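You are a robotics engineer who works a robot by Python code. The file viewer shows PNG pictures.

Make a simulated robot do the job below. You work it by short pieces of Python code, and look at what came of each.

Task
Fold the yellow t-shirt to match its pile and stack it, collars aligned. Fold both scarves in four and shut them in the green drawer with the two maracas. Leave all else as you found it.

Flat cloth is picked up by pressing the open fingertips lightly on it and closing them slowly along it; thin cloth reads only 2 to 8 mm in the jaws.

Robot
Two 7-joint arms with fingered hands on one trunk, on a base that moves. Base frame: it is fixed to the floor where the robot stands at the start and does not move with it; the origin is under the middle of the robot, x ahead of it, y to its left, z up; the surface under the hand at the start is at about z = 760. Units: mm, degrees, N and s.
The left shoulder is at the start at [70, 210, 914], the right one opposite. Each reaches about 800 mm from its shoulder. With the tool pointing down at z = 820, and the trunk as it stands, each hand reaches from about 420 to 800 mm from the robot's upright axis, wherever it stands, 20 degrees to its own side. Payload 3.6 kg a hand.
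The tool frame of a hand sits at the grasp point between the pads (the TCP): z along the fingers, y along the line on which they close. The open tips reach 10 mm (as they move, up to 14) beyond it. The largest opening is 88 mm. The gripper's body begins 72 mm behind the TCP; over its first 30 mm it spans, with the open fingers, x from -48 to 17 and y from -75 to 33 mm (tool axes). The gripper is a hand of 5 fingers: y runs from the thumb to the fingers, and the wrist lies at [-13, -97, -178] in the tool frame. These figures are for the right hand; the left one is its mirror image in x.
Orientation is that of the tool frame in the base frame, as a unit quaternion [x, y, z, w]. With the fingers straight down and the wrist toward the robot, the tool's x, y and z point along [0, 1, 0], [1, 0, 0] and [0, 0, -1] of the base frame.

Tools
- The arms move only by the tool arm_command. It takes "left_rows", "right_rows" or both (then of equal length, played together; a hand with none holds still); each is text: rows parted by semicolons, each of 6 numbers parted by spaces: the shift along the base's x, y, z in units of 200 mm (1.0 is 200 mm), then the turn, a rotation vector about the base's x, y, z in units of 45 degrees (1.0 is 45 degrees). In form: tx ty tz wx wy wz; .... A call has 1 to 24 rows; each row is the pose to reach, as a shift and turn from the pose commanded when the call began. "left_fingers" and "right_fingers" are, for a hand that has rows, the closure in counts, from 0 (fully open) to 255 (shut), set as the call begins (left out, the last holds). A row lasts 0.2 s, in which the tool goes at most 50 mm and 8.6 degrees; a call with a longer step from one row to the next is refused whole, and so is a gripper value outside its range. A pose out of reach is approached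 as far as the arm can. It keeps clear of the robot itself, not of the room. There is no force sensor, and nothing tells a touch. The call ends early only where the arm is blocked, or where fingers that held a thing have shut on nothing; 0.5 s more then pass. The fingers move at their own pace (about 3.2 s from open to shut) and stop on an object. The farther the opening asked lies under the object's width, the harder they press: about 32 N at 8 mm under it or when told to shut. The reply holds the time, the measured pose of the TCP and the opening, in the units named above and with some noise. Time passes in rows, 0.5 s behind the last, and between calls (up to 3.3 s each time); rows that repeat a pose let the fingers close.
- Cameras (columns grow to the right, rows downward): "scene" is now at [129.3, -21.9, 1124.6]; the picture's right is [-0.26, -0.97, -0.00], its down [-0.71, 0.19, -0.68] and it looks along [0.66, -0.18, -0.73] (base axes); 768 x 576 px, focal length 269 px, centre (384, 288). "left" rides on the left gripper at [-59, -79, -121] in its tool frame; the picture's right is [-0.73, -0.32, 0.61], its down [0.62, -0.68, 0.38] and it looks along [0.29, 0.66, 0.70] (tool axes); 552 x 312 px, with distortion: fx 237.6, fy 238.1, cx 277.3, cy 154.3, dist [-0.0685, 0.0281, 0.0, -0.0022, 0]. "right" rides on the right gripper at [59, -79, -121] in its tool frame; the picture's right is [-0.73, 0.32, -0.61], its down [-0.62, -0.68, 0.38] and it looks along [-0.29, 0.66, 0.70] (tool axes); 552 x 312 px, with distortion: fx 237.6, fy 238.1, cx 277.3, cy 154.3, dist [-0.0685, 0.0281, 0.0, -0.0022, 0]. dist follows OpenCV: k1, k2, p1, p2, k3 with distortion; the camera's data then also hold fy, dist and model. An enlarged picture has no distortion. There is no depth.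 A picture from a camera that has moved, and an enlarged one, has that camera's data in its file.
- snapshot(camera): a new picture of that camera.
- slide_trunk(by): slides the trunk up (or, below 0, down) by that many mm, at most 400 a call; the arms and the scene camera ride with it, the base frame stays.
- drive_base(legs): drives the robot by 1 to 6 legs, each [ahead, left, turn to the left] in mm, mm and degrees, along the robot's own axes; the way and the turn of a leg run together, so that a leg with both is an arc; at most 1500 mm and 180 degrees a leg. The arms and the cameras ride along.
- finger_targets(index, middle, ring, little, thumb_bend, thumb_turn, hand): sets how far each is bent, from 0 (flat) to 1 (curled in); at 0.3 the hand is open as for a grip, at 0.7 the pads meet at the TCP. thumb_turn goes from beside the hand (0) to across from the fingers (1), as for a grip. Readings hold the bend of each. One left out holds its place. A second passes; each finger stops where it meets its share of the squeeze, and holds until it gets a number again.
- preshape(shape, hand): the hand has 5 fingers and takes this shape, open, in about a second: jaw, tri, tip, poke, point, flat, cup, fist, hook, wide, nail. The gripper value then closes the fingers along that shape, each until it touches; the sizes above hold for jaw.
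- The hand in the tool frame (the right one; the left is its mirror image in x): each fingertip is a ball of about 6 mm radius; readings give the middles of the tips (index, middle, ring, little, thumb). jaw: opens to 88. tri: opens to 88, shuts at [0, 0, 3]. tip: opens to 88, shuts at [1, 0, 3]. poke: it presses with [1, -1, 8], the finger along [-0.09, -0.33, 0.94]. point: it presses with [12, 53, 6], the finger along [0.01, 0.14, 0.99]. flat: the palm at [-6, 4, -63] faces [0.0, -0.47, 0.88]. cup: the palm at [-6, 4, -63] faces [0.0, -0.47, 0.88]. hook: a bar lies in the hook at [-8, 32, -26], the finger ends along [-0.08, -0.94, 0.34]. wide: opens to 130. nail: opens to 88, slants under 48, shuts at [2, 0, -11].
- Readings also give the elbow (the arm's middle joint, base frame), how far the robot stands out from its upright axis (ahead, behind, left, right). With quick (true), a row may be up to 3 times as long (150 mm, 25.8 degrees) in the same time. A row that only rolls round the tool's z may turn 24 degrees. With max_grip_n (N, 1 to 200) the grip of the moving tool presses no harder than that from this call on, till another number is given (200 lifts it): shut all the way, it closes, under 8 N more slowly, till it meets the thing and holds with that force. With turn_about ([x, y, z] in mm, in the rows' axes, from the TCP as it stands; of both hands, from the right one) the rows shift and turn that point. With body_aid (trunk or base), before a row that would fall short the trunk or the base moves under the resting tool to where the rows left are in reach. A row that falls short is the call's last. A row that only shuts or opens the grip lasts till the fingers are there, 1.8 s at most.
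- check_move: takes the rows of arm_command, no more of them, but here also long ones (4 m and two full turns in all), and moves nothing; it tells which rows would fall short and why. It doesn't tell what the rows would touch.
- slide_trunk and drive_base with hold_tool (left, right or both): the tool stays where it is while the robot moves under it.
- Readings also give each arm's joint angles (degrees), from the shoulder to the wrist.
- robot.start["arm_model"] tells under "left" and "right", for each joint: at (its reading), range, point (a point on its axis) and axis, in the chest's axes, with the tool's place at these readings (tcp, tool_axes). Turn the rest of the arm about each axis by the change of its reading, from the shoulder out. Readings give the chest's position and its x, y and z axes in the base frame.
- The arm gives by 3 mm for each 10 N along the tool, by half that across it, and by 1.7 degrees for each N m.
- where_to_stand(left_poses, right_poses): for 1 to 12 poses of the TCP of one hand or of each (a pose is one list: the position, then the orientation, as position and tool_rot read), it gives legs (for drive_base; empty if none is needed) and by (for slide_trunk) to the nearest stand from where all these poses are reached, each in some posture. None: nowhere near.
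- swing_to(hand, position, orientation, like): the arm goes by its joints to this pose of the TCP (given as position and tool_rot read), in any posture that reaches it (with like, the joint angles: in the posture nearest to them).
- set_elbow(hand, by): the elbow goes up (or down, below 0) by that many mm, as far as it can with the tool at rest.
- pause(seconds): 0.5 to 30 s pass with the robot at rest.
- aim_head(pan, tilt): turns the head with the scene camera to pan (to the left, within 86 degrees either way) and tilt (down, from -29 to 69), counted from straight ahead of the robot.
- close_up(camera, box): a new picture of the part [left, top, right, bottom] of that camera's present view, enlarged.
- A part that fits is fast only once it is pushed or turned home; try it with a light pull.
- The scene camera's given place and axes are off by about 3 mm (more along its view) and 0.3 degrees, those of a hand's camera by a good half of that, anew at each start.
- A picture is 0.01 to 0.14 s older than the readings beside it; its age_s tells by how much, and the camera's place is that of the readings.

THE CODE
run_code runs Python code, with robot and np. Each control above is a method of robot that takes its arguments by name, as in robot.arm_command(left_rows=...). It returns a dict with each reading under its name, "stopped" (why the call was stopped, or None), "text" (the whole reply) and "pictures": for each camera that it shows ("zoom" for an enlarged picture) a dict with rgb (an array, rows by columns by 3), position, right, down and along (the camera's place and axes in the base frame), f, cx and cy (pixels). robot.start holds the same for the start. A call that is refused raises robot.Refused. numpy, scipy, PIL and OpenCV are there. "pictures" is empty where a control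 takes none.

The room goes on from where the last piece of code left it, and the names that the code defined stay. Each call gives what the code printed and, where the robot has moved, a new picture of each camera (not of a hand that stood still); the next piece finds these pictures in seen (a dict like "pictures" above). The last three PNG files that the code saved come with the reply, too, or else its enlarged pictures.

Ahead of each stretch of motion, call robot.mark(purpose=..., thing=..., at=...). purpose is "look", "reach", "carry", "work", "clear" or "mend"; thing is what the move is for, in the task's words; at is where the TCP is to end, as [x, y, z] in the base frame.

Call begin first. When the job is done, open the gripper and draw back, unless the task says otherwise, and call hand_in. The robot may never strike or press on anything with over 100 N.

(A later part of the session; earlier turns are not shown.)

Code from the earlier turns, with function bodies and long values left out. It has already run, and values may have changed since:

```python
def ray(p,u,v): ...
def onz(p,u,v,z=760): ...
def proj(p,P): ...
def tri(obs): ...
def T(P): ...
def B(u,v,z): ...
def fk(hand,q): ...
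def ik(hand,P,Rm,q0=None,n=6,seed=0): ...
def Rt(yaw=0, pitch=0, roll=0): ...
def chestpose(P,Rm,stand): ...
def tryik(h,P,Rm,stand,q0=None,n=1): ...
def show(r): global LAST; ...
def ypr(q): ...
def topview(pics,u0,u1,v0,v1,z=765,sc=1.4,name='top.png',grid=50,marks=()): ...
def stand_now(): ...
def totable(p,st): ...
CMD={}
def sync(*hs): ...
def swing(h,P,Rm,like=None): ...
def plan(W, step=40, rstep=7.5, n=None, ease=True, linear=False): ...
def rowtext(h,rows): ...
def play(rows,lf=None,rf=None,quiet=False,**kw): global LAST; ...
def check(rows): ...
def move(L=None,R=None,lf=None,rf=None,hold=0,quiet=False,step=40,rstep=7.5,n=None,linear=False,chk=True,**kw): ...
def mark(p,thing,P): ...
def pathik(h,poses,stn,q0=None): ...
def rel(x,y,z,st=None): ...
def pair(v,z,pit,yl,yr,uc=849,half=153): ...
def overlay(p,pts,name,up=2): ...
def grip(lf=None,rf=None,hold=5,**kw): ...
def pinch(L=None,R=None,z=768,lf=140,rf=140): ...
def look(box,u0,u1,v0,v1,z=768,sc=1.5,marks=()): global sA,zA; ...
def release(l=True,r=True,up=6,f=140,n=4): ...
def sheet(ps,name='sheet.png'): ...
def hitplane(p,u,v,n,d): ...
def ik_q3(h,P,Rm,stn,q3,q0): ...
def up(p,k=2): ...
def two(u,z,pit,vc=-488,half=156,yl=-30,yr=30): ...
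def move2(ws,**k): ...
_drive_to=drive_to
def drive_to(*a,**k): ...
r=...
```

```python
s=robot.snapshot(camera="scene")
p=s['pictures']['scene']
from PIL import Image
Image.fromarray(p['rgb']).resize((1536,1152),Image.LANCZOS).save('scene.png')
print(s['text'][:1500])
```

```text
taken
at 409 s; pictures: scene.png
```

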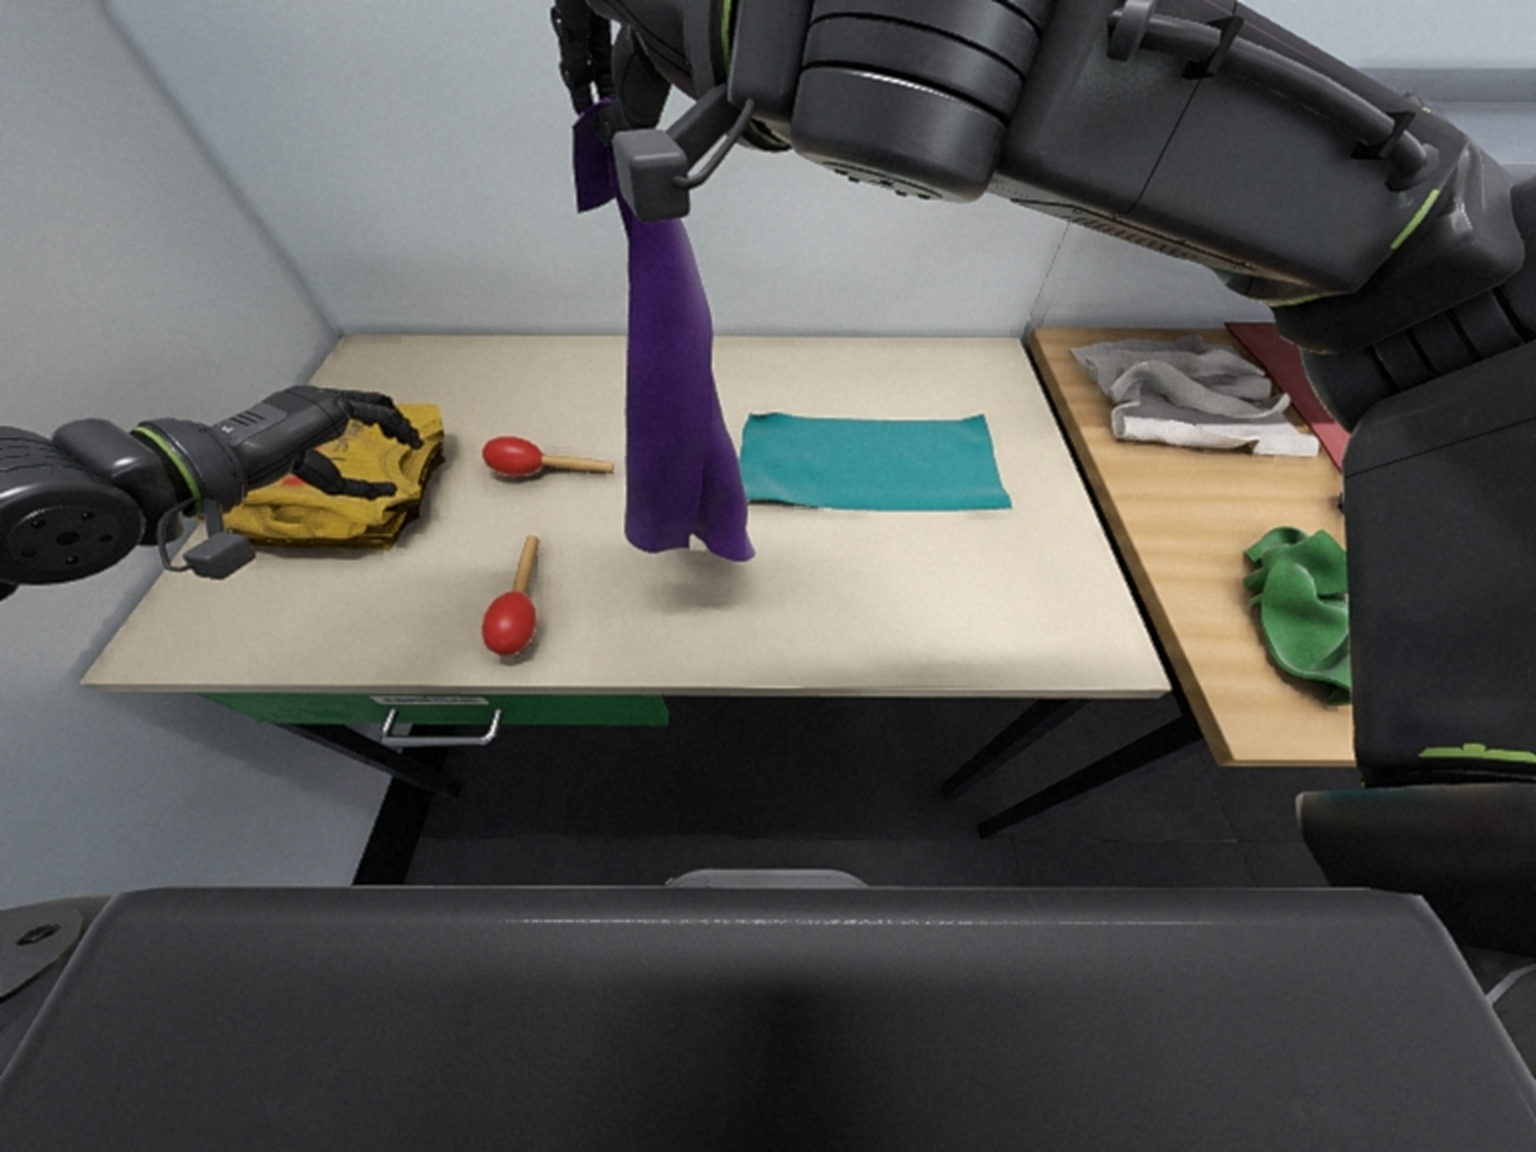

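```python
zs=robot.close_up(camera='scene',box=[260,30,420,300])['pictures']['zoom']
Image.fromarray(zs['rgb']).save('z.png')
pl=robot.snapshot(camera='left')['pictures']['left']
Image.fromarray(pl['rgb']).resize((1104,624),Image.LANCZOS).save('l.png')
pr=robot.snapshot(camera='right')['pictures']['right']
Image.fromarray(pr['rgb']).resize((1104,624),Image.LANCZOS).save('r.png')
print(CMD)
```

```text
{'left': (array([700., -40., 980.]), array([[ 0.4,  0.8,  0.4],
       [ 0.9, -0.4, -0.2],
       [ 0. ,  0.5, -0.9]])), 'right': (array([ 722., -275., 1215.]), array([[-0.6,  0.5,  0.5],
       [ 0.8,  0.5,  0.5],
       [-0. ,  0.7, -0.7]]))}
at 409 s; pictures: z.png, l.png, r.png
```

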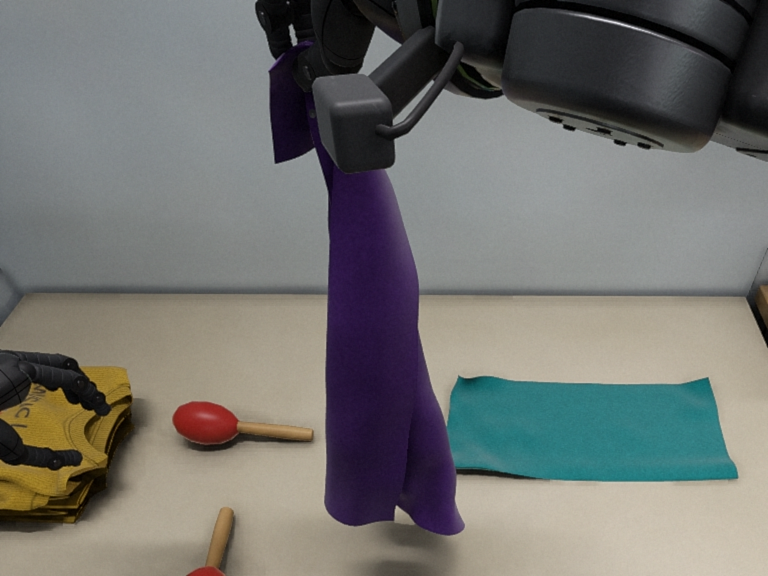

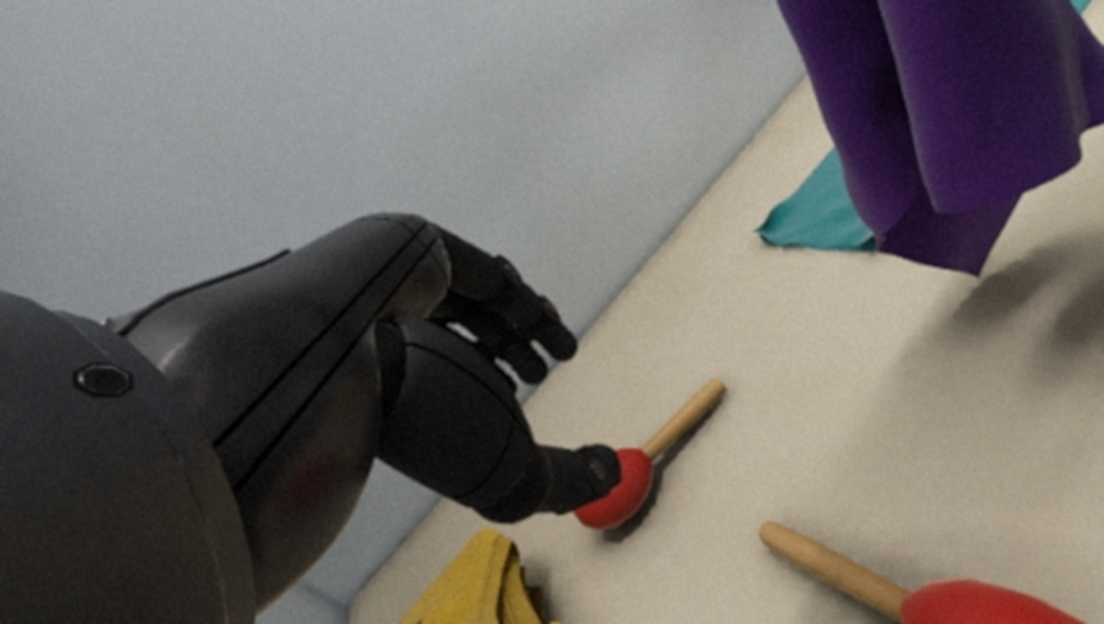

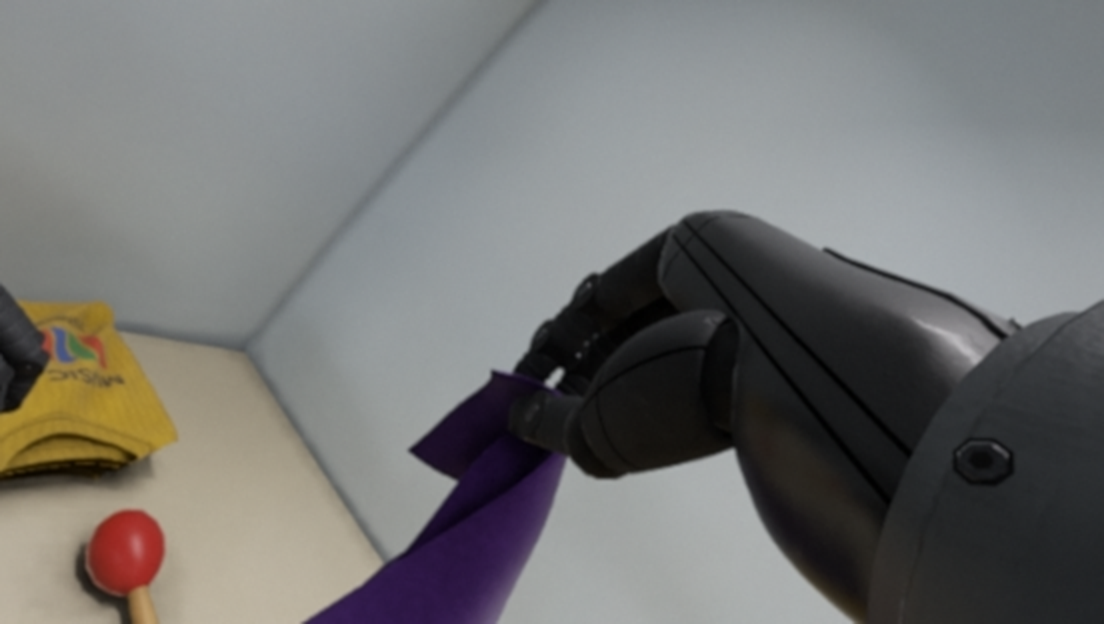

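```python
mark('work','purple scarf',[715,-690,790])
r=move(R=[([720,-285,1170],Rt(40,43)),([718,-350,1070],Rt(40,36)),([716,-470,940],Rt(40,26)),([715,-600,835],Rt(40,14)),([715,-690,792],Rt(40,8))],step=35)
look(None,600,900,-800,-150,z=768,sc=1.6)
```

```text
t 414.1 stopped None base [ 239.5 -370.7] 0.3 zc 1118.8
  left [700.9 -39.7 980.4] ypr [-24.9  27.9  -0.1] gap 32.5 q [ 41.6 103.  -53.2 127.6  79.9 -10.8  12.1] el [ 287.6  146.5 1165. ]
  right [ 716.1 -688.4  791.6] ypr [39.9  8.2 -0.1] gap 2.0 q [  75.9   80.1 -105.1  105.5  102.5  -19.7  -30.2] el [ 391.1 -875.1 1092. ]
  >> ["right joints allow a turn about the tool's z of: [0.0, 0.0]"]
at 414 s; pictures: scene, right, top.png, z.png
```

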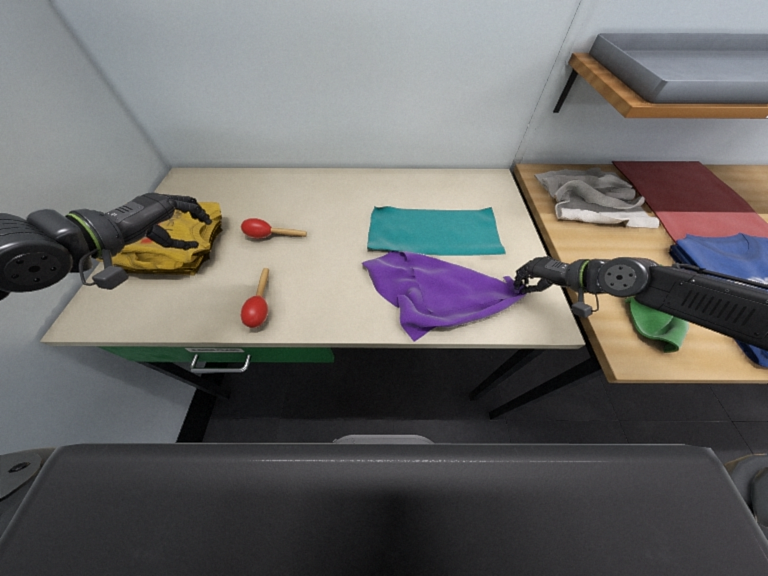

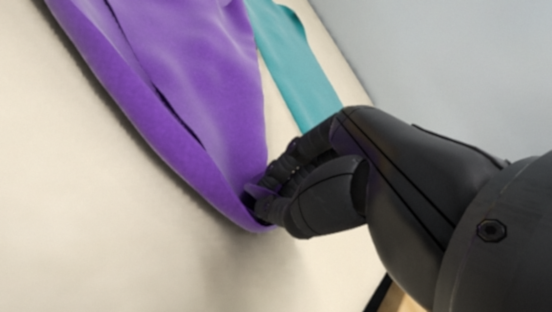

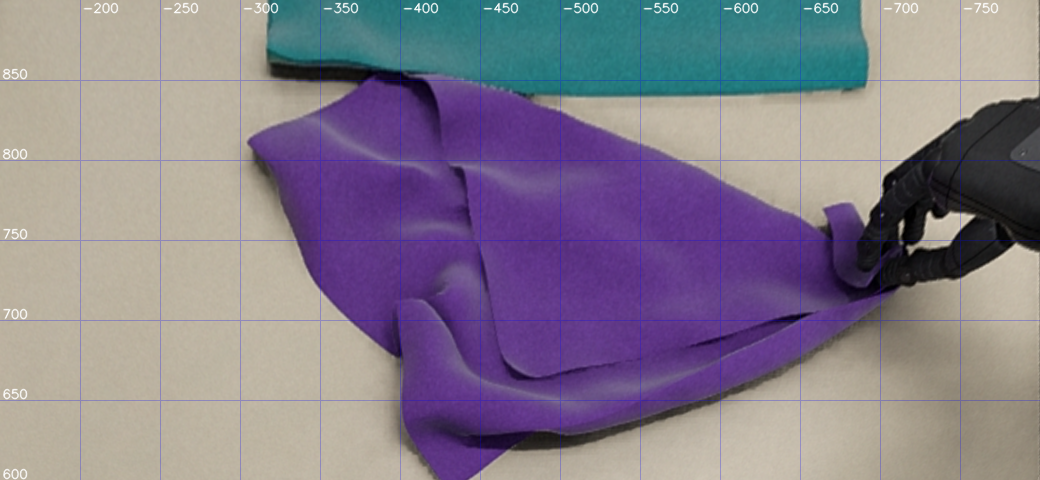

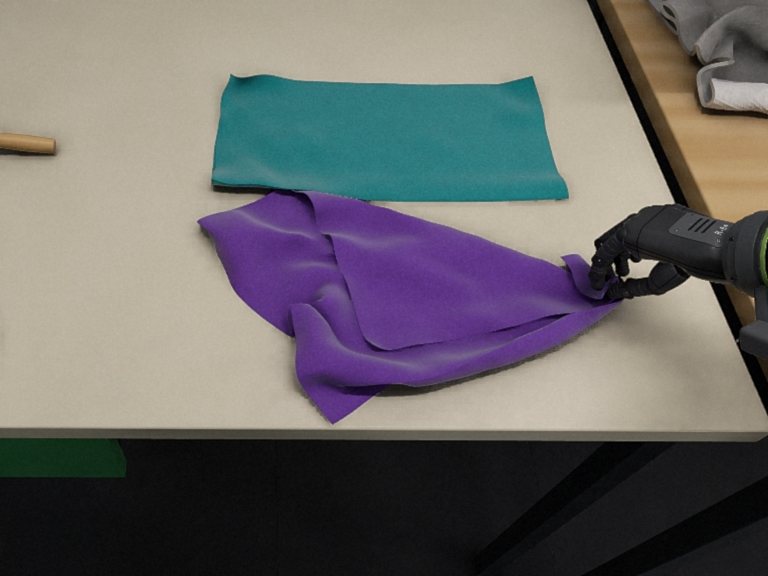

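```python
z1=robot.close_up(camera='scene',box=[385,280,465,345])['pictures']['zoom']
Image.fromarray(z1['rgb']).save('z1.png')
z2=robot.close_up(camera='scene',box=[355,240,435,305])['pictures']['zoom']
Image.fromarray(z2['rgb']).save('z2.png')
pl=robot.snapshot(camera='left')['pictures']['left']
Image.fromarray(pl['rgb']).resize((1104,624),Image.LANCZOS).save('l.png')
print(z1['rgb'].shape)
```

```text
(576, 768, 3)
at 414 s; pictures: z1.png, z2.png, l.png
```

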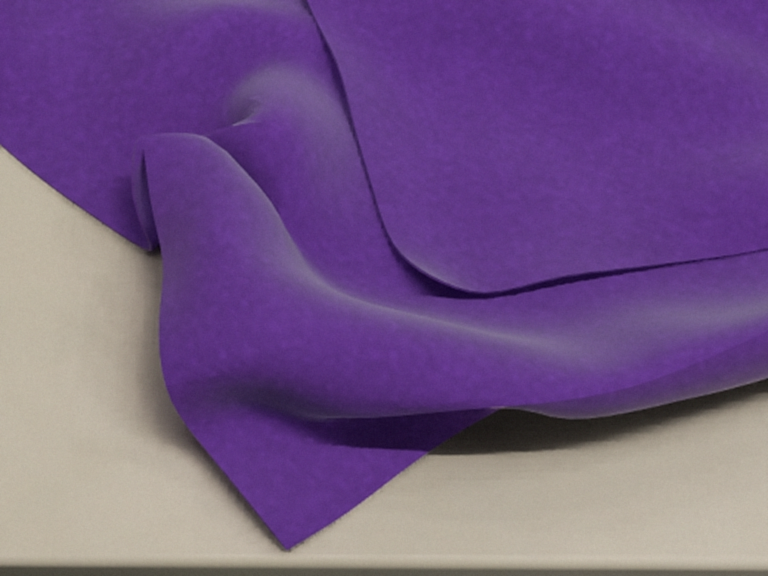

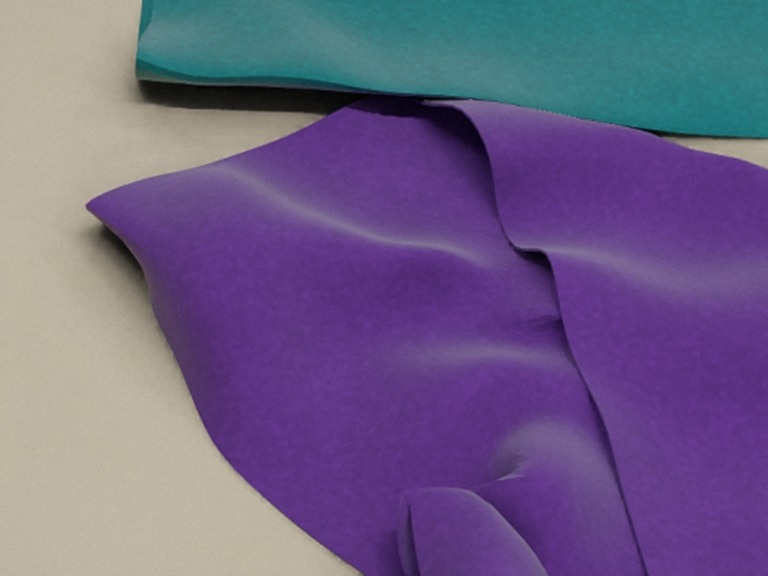

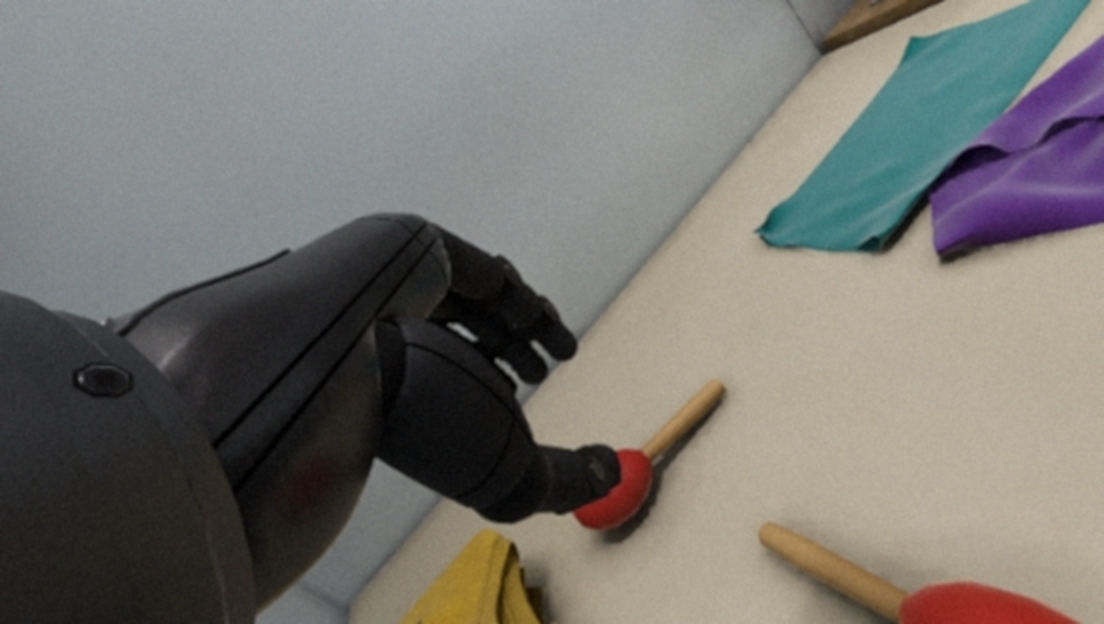

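```python
print('C2 tip',onz(z1,287,548,761))
for q in [(185,420),(232,480),(430,453),(495,410),(330,440),(400,412),(380,310),(160,330),(150,140),(150,250),(0,148)]:
    print(q,onz(z1,*q,761),onz(z1,*q,780))
print('table edge',onz(z1,287,562,760))
print('C1',tri([(z2,86,207),(pl,942/2,257/2)]))
for q in [(86,207),(145,275),(215,443),(220,163),(345,108)]:
    print(q,onz(z2,*q,762),onz(z2,*q,770))
```

```text
C2 tip [ 462.2 -572.5  761. ]
(185, 420) [ 502.  -558.2  761. ] [ 493.6 -554.5  780. ]
(232, 480) [ 483.1 -564.8  761. ] [ 475.3 -560.9  780. ]
(430, 453) [ 477.4 -615.7  761. ] [ 469.8 -610.   780. ]
(495, 410) [ 484.5 -636.   761. ] [ 476.6 -629.7  780. ]
(330, 440) [ 487.3 -592.3  761. ] [ 479.3 -587.4  780. ]
(400, 412) [ 490.2 -612.2  761. ] [ 482.1 -606.7  780. ]
(380, 310) [ 519.5 -617.2  761. ] [ 510.4 -611.5  780. ]
(160, 330) [ 528.5 -559.4  761. ] [ 519.1 -555.6  780. ]
(150, 140) [ 585.7 -573.5  761. ] [ 574.4 -569.3  780. ]
(150, 250) [ 552.3 -563.6  761. ] [ 542.1 -559.7  780. ]
(0, 148) [ 593.7 -532.8  761. ] [ 582.1 -529.9  780. ]
table edge [ 459.1 -571.6  760. ]
C1 (array([ 697.9, -505. ,  767.8]), [4.145724925000288, 4.145724925000405])
(86, 207) [ 708.  -506.6  762. ] [ 701.4 -505.7  770. ]
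(145, 275) [ 678.5 -518.   762. ] [ 672.3 -517.   770. ]
(215, 443) [ 615.7 -523.8  762. ] [ 610.5 -522.7  770. ]
(220, 163) [ 714.5 -549.5  762. ] [ 707.8 -548.   770. ]
(345, 108) [ 726.1 -592.1  762. ] [ 719.4 -590.   770. ]
at 414 s; pictures: none, as the robot has not moved
```

```python
tz=lambda p,u,v,z=761: T(onz(p,u,v,z))
print('C2 tip',tz(z1,287,548,761))
for q in [(185,420),(232,480),(430,453),(495,410),(330,440),(400,412),(380,310),(160,330),(150,140),(150,250),(0,148)]:
    print(q,tz(z1,*q,761),tz(z1,*q,780))
print('table edge',tz(z1,287,562,760))
print('C1',T(tri([(z2,86,207),(pl,942/2,257/2)])[0]))
for q in [(86,207),(145,275),(215,443),(220,163),(345,108)]:
    print(q,tz(z2,*q,762),tz(z2,*q,770))
```

```text
C2 tip [ 596.1 -431.3  761. ]
(185, 420) [ 630.8 -407.   761. ] [ 621.7 -405.7  780. ]
(232, 480) [ 614.3 -418.4  761. ] [ 605.7 -416.6  780. ]
(430, 453) [ 622.1 -469.   761. ] [ 613.3 -465.5  780. ]
(495, 410) [ 634.3 -486.8  761. ] [ 625.1 -482.7  780. ]
(330, 440) [ 625.5 -443.8  761. ] [ 616.6 -441.2  780. ]
(400, 412) [ 633.5 -462.3  761. ] [ 624.3 -459.1  780. ]
(380, 310) [ 663.1 -459.4  761. ] [ 652.9 -456.3  780. ]
(160, 330) [ 656.7 -401.2  761. ] [ 646.6 -400.1  780. ]
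(150, 140) [ 715.6 -399.9  761. ] [ 703.6 -398.8  780. ]
(150, 250) [ 680.7 -399.1  761. ] [ 669.9 -398.   780. ]
(0, 148) [ 712.6 -358.5  761. ] [ 700.7 -358.8  780. ]
table edge [ 592.9 -431.2  760. ]
C1 [ 805.9 -304.3  767.8]
(86, 207) [ 816.  -303.2  762. ] [ 809.5 -304.1  770. ]
(145, 275) [ 790.5 -322.   762. ] [ 784.4 -322.6  770. ]
(215, 443) [ 731.5 -344.   762. ] [ 726.2 -344.4  770. ]
(220, 163) [ 833.5 -342.9  762. ] [ 826.8 -343.3  770. ]
(345, 108) [ 856. -381.  762.] [ 848.9 -380.8  770. ]
at 414 s; pictures: none, as the robot has not moved
```

```python
mark('clear','purple scarf',[715,-690,800])
r=move(R=[([715,-692,780],None),([715,-694,786],None),([715,-700,800],None)],rf=160,n=6,quiet=True)
mark('reach','purple scarf',[700,-450,885])
r=move(L=[([760,-110,950],Rt(-45,20)),([865,-215,880],Rt(-85,6))],R=[([712,-690,850],Rt(38,8)),([700,-450,885],Rt(27,6))],lf=150,rf=165)
r=drive_to(168,-440,0)
look(None,580,900,-760,-250,z=765,sc=2)
```

```text
t 419.3 stopped None base [ 239.5 -370.7] 0.3 zc 1118.9
  left [ 866. -214.  880.] ypr [-84.9   6.   -0. ] gap 35.7 q [ 72.3  28.3 -64.4  51.3 107.3 -76.4 -70.6] el [ 579.7  -32.1 1045. ]
  right [ 701.5 -448.6  885. ] ypr [26.8  6.1 -0.2] gap 30.4 q [ 83.8  50.2 -97.4 130.5  39.4 -61.8  67.3] el [ 530.4 -792.7 1092. ]
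  >> ["left joints allow a turn about the tool's z of: [10.0, -170.0]", "right joints allow a turn about the tool's z of: [130.0, -200.0]"]
leg [-71.6 -69.1] -0.29999999999999893
t 421.1 stopped None base [ 167.9 -436.1] 0.5 zc 1118.9
  left [ 796.  -284.1  879.1] ypr [-85.   6.  -0.] gap 35.7 q [ 72.2  28.4 -64.3  51.3 107.3 -76.4 -70.6] el [ 509.6 -102.  1045. ]
  right [ 630.9 -518.6  884.2] ypr [26.8  6.1 -0.2] gap 30.4 q [ 83.8  50.2 -97.4 130.5  39.3 -61.8  67.4] el [ 459.3 -862.8 1092. ]
at 421 s; pictures: scene, right, left, top.png, z.png
```

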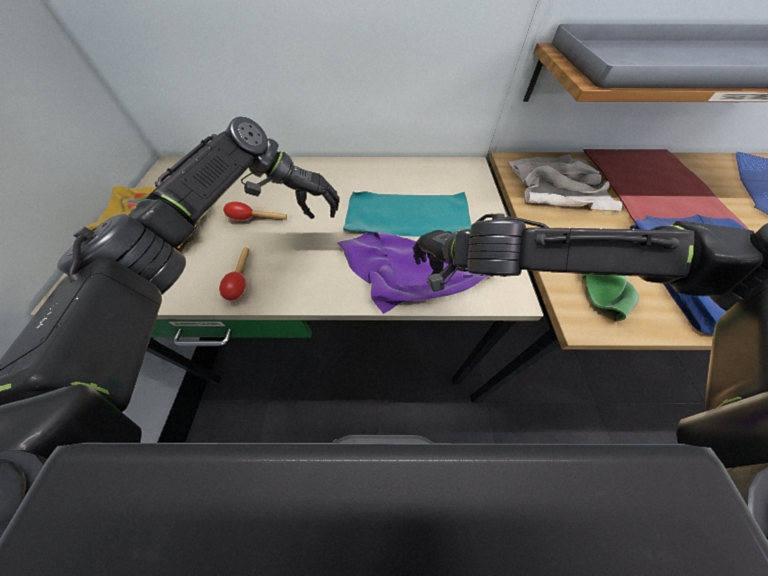

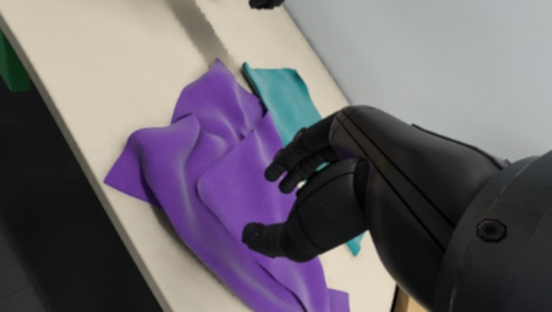

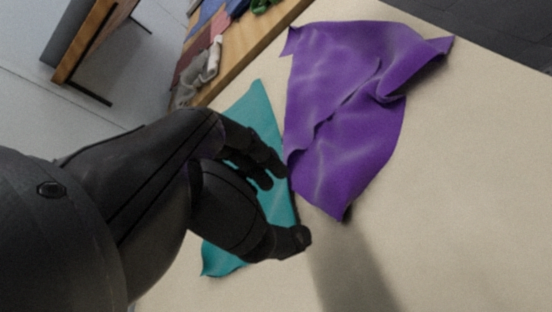

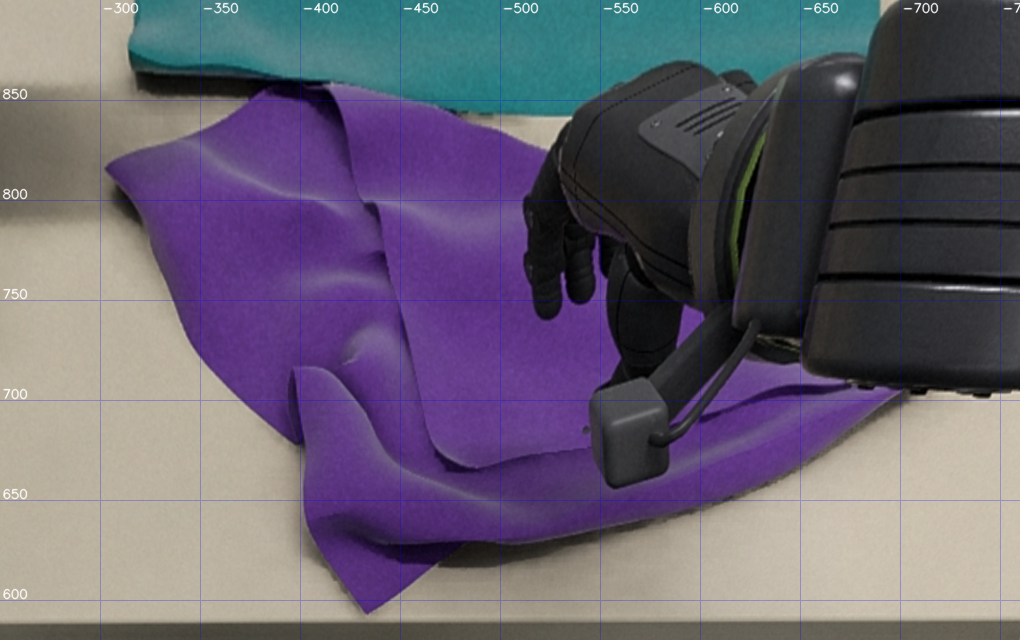

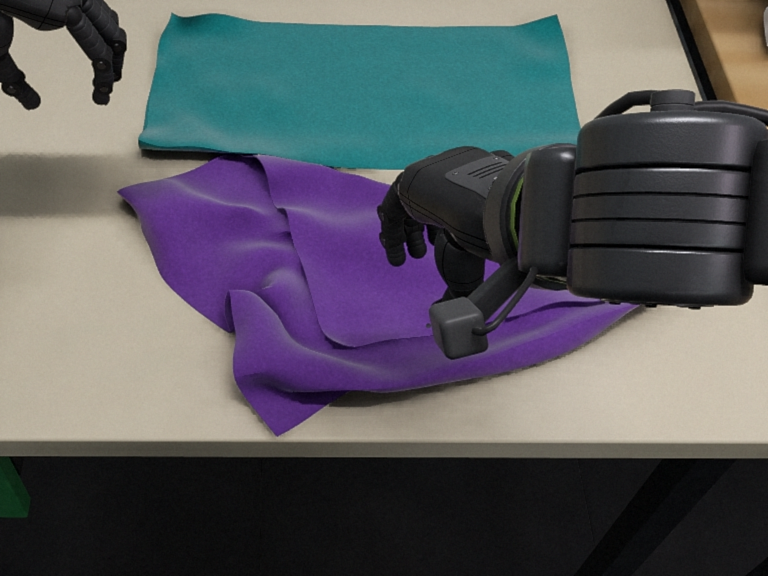

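```python
zl=robot.close_up(camera='left',box=[300,10,480,230])['pictures']['zoom']
zr=robot.close_up(camera='right',box=[90,90,240,230])['pictures']['zoom']
Image.fromarray(zl['rgb']).save('zl.png');Image.fromarray(zr['rgb']).save('zr.png')
L_,R_=seen['left'],seen['right']
X,e=tri([(zA,118,191),(L_,341,222),(R_,217,58)]);print('C1',T(X),e)
X,e=tri([(zA,277,435),(L_,454,36),(R_,104,181)]);print('C2',T(X),e)
```

```text
C1 [ 803.8 -304.1  774.2] [3.415236449688397, 2.46252481558774, 1.0390339909363537]
C2 [ 593.6 -432.8  761.3] [2.328599702383455, 0.7127722016558259, 2.6866565935296247]
at 421 s; pictures: zl.png, zr.png
```

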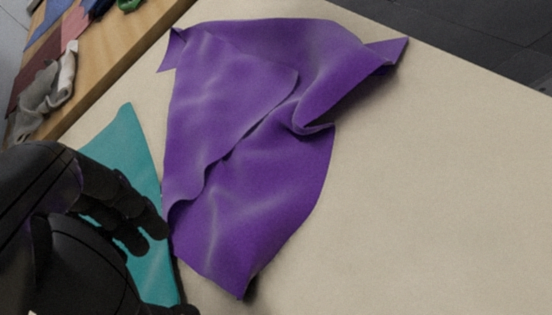

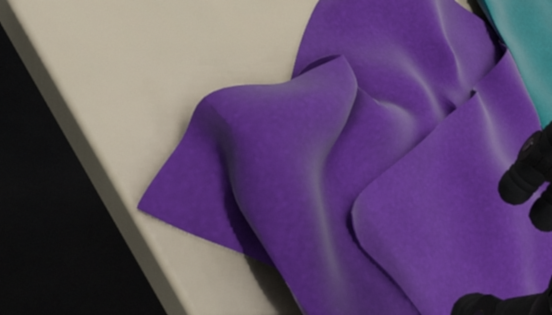

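```python
mark('reach','purple scarf',[798,-335,768])
r=move(L=[([797,-325,820],Rt(-85,4)),([798,-335,786],Rt(-85,2)),([798,-335,768],None)],lf=150,step=25,quiet=True)
print(r['left_position'][2])
r=grip(255,None,hold=1,max_grip_n=15)
mark('work','purple scarf',[848,-252,880])
r=move(L=[([800,-330,795],None),([820,-295,850],Rt(-80,6)),([848,-252,880],Rt(-75,10))],step=25)
look(None,580,900,-760,-200,z=765,sc=1.8)
```

```text
770.7
t 425.3 stopped None base [ 167.9 -436.1] 0.5 zc 1118.1
  left [ 797.7 -335.9  770.1] ypr [-85.1   2.    0.3] gap 0.0 q [ 67.   16.  -70.3  36.8 105.2 -67.  -78.1] el [ 519.8 -166.5 1009. ]
  right [ 630.1 -519.2  884.8] ypr [26.8  6.1 -0.2] gap 30.4 q [ 83.9  50.2 -97.4 130.6  39.4 -61.8  67.3] el [ 459.3 -862.8 1091. ]
  >> ["left joints allow a turn about the tool's z of: [0.0, -160.0]"]
t 427.5 stopped None base [ 167.9 -436.1] 0.5 zc 1118.5
  left [ 848.3 -252.   880.1] ypr [-75.  10.   0.] gap 0.0 q [ 78.6  16.9 -63.4  17.6 111.4 -77.5 -83.5] el [ 534.8 -160.4 1072. ]
  right [ 630.3 -518.8  884.6] ypr [26.8  6.1 -0.2] gap 30.4 q [ 83.8  50.2 -97.4 130.6  39.3 -61.9  67.4] el [ 459.3 -862.8 1091. ]
  >> ["left joints allow a turn about the tool's z of: [0.0, 0.0]"]
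at 428 s; pictures: scene, left, top.png, z.png
```

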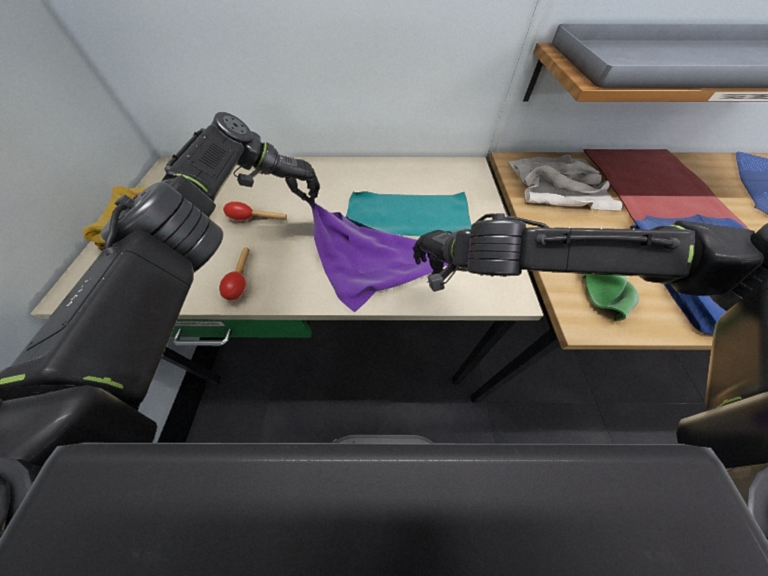

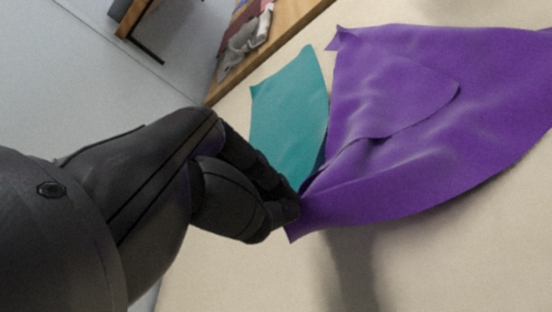

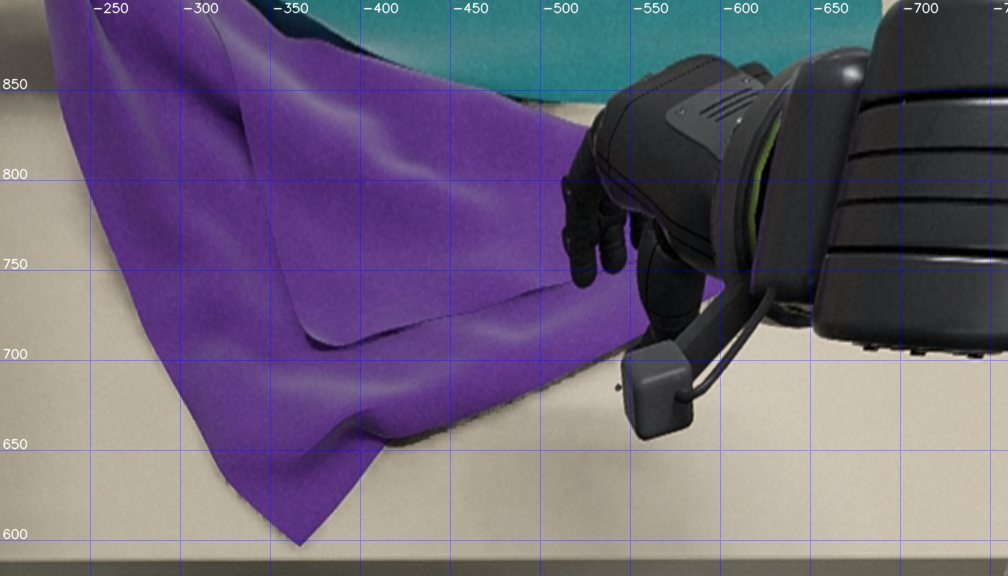

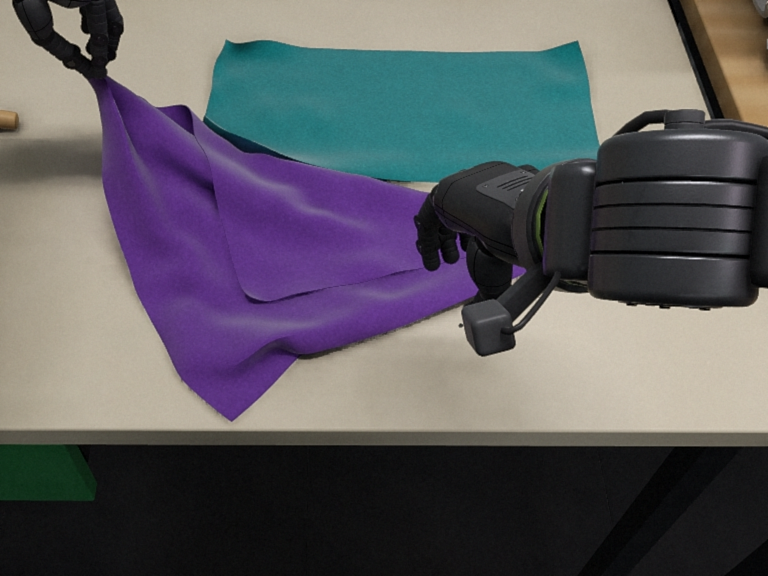

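```python
print(tz(zA,232,421,761))
mark('reach','purple scarf',[632,-364,768])
r=move(R=[([630,-410,850],Rt(16,4)),([632,-365,795],Rt(8,2)),([632,-364,768],None)],rf=160,step=25,quiet=True)
print(r['right_position'][2])
r=grip(None,255,hold=1,max_grip_n=15)
mark('work','purple scarf',[650,-440,860])
r=move(L=[([835,-250,880],None),([790,-235,900],Rt(-62,14))],R=[([634,-368,795],None),([645,-440,870],Rt(18,12))],step=25)
look(None,580,1050,-760,-150,z=765,sc=1.5)
```

```text
[ 599.4 -366.   761. ]
771.7
t 432.2 stopped None base [ 167.9 -436.1] 0.5 zc 1119.1
  left [ 848.4 -251.4  879.9] ypr [-75.    9.9   0. ] gap 0.0 q [ 78.2  16.1 -59.3  16.6 107.4 -78.2 -83.8] el [ 535.6 -163.3 1072. ]
  right [ 631.8 -363.1  770.2] ypr [ 8.   2.  -0.1] gap 0.0 q [  83.     6.7 -115.3  101.7   35.5  -72.9  106.8] el [ 544.8 -655.1 1069. ]
  >> ["right joints allow a turn about the tool's z of: [70.0, -70.0]"]
t 435.6 stopped None base [ 167.9 -436.1] 0.5 zc 1118.7
  left [ 789.7 -235.8  900.6] ypr [-61.9  14.1  -0.2] gap 0.0 q [ 67.1  46.3 -64.1  73.8 108.8 -55.9 -49.4] el [ 454.6  -21.6 1041. ]
  right [ 644.2 -439.6  870.1] ypr [17.8 11.9  0.2] gap 0.0 q [  98.4   26.5 -117.7  124.1   28.8  -67.1  102.8] el [ 526.6 -759.5 1147. ]
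  >> ["left joints allow a turn about the tool's z of: [30.0, -170.0]", "right joints allow a turn about the tool's z of: [110.0, -70.0]"]
at 436 s; pictures: scene, right, left, top.png, z.png
```

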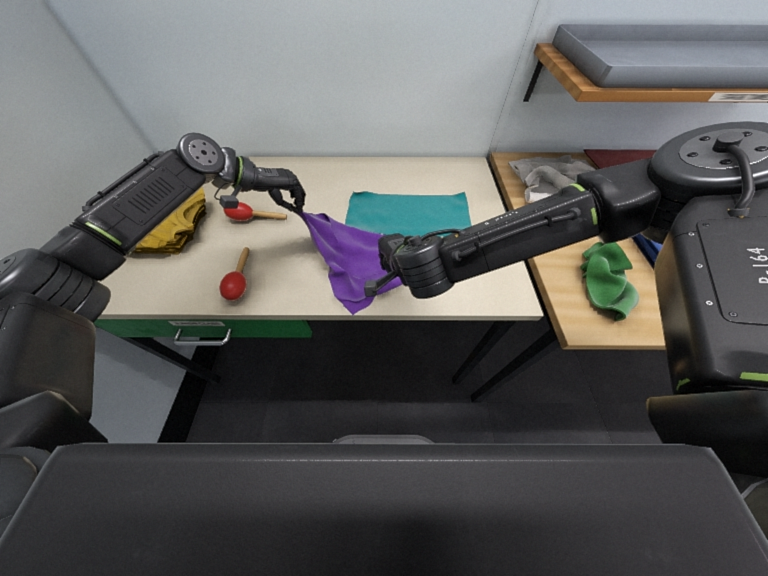

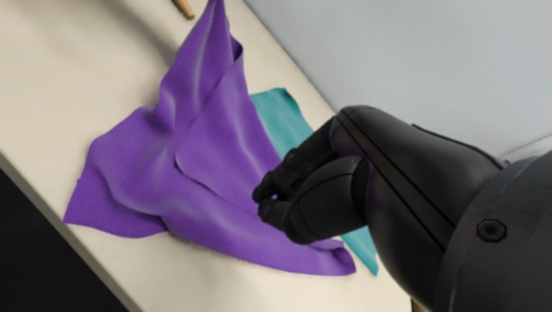

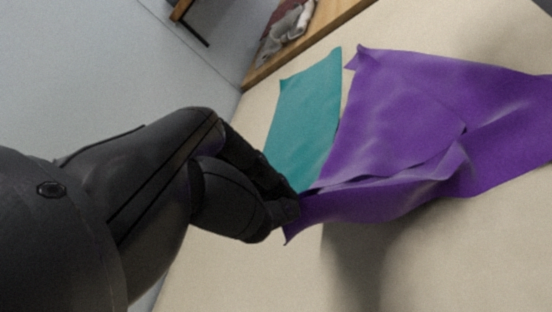

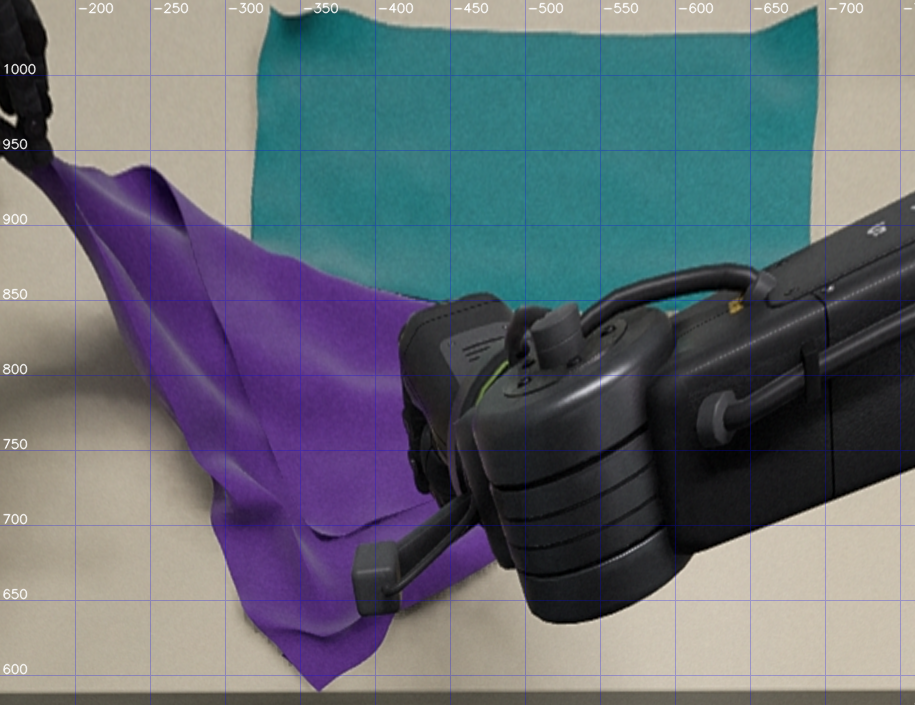

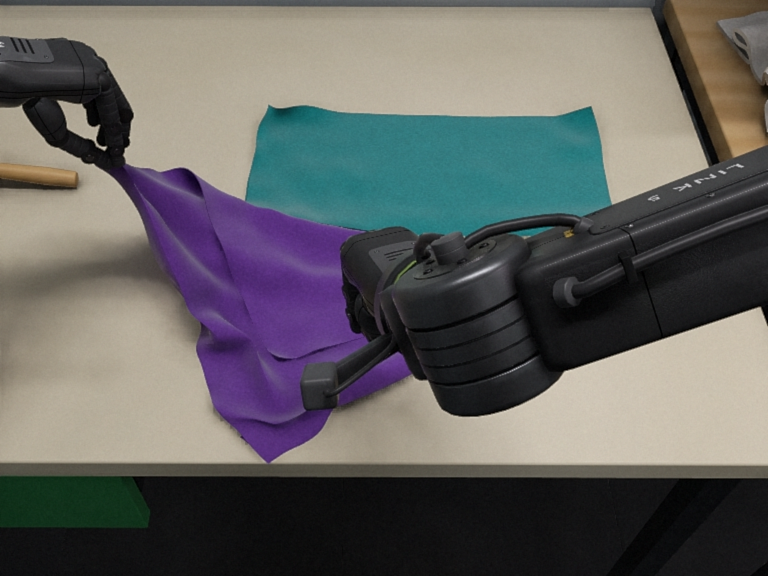

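```python
print([k for k in r.keys()])
print(r['text'][-1800:])
zr=robot.close_up(camera='right',box=[40,100,220,260])['pictures']['zoom']
Image.fromarray(zr['rgb']).save('zr.png')
z1=robot.close_up(camera='scene',box=[315,255,395,325])['pictures']['zoom']
Image.fromarray(z1['rgb']).save('z1.png')
```

```text
['stopped', 'text', 'time_s', 'left_position', 'left_tool_rot', 'left_finger_gap', 'left_shape', 'left_bend', 'left_fingertips', 'left_joint angles', 'left_elbow', 'right_position', 'right_tool_rot', 'right_finger_gap', 'right_shape', 'right_bend', 'right_fingertips', 'right_joint angles', 'right_elbow', "left joints allow a turn about the tool's z of", "right joints allow a turn about the tool's z of", 'trunk travel left (down, up)', 'robot x, y, heading', 'stands out', 'chest position', 'chest axes', 'head pan, tilt', 'pictures']
time_s: 435.6
left_position: [700.2, -434.6, 900.6]
left_tool_rot: [0.986, 0.111, 0.012, 0.122]
left_finger_gap: 0.0
left_shape: jaw
left_bend: [0.71, 0.72, 0.72, 0.72, 0.68, 1.0]
left_fingertips: [[-4.2, -0.4, 2.8], [7.5, 0.2, 2.7], [22.6, -1.1, 0.3], [36.3, 0.1, -10.4], [-1.3, -5.5, 1.0]]
left_joint angles: [67.1, 46.3, -64.1, 73.8, 108.8, -55.9, -49.4]
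left_elbow: [433.0, -140.0, 1041.0]
right_position: [506.4, -593.1, 870.1]
right_tool_rot: [0.687, 0.719, 0.076, 0.07]
right_finger_gap: 0.0
right_shape: jaw
right_bend: [0.7, 0.71, 0.71, 0.71, 0.68, 1.0]
right_fingertips: [[7.0, 1.8, 2.7], [-10.3, 0.4, 3.1], [-22.7, 2.3, 0.5], [-35.0, 3.5, -10.2], [-0.5, -4.0, 0.1]]
right_joint angles: [98.4, 26.5, -117.7, 124.1, 28.8, -67.1, 102.8]
right_elbow: [309.0, -871.0, 1147.0]
left joints allow a turn about the tool's z of: [30.0, -170.0]
right joints allow a turn about the tool's z of: [110.0, -70.0]
trunk travel left (down, up): [-655.0, 285.0]
robot x, y, heading: [47.7, -464.9, -14.7]
stands out: [670.0, 270.0, 490.0, 390.0]
chest position: [52.5, -466.8, 1118.7]
chest axes: [[0.9669, -0.2551, -0.0033], [0.2551, 0.9669, -0.0007], [0.0033, -0.0001, 1.0]]
head pan, tilt: [0.0, 55.9]
at 436 s; pictures: zr.png, z1.png
```

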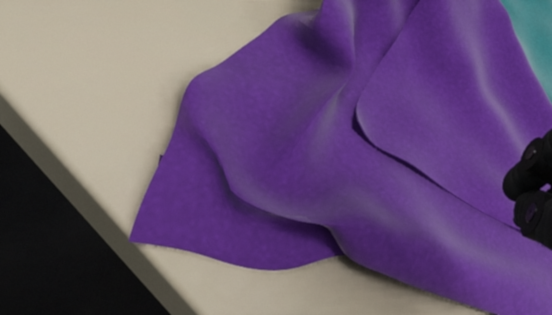

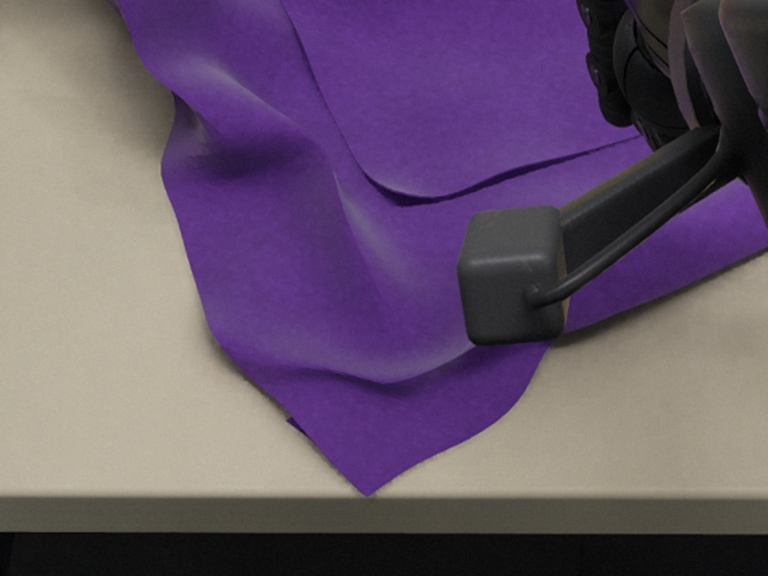

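```python
zr2=robot.close_up(camera='right',box=[55,165,135,245])['pictures']['zoom']
a=np.clip((zr2['rgb']/255.)**0.6*255,0,255).astype(np.uint8)
Image.fromarray(a).resize((1104,624),Image.LANCZOS).save('zr.png')
z2=robot.close_up(camera='scene',box=[335,295,375,320])['pictures']['zoom']
a=np.clip((z2['rgb']/255.)**0.6*255,0,255).astype(np.uint8)
Image.fromarray(a).save('z1.png')
print(tz(z1,367,496),tz(z1,287,420),tz(z1,215,345),tz(z1,510,410),tz(z1,385,382,775))
```

```text
[ 591.3 -361.7  761. ] [ 615.9 -336.8  761. ] [ 641.4 -313.1  761. ] [ 619.7 -401.2  761. ] [ 620.6 -366.1  775. ]
at 436 s; pictures: zr.png, z1.png
```

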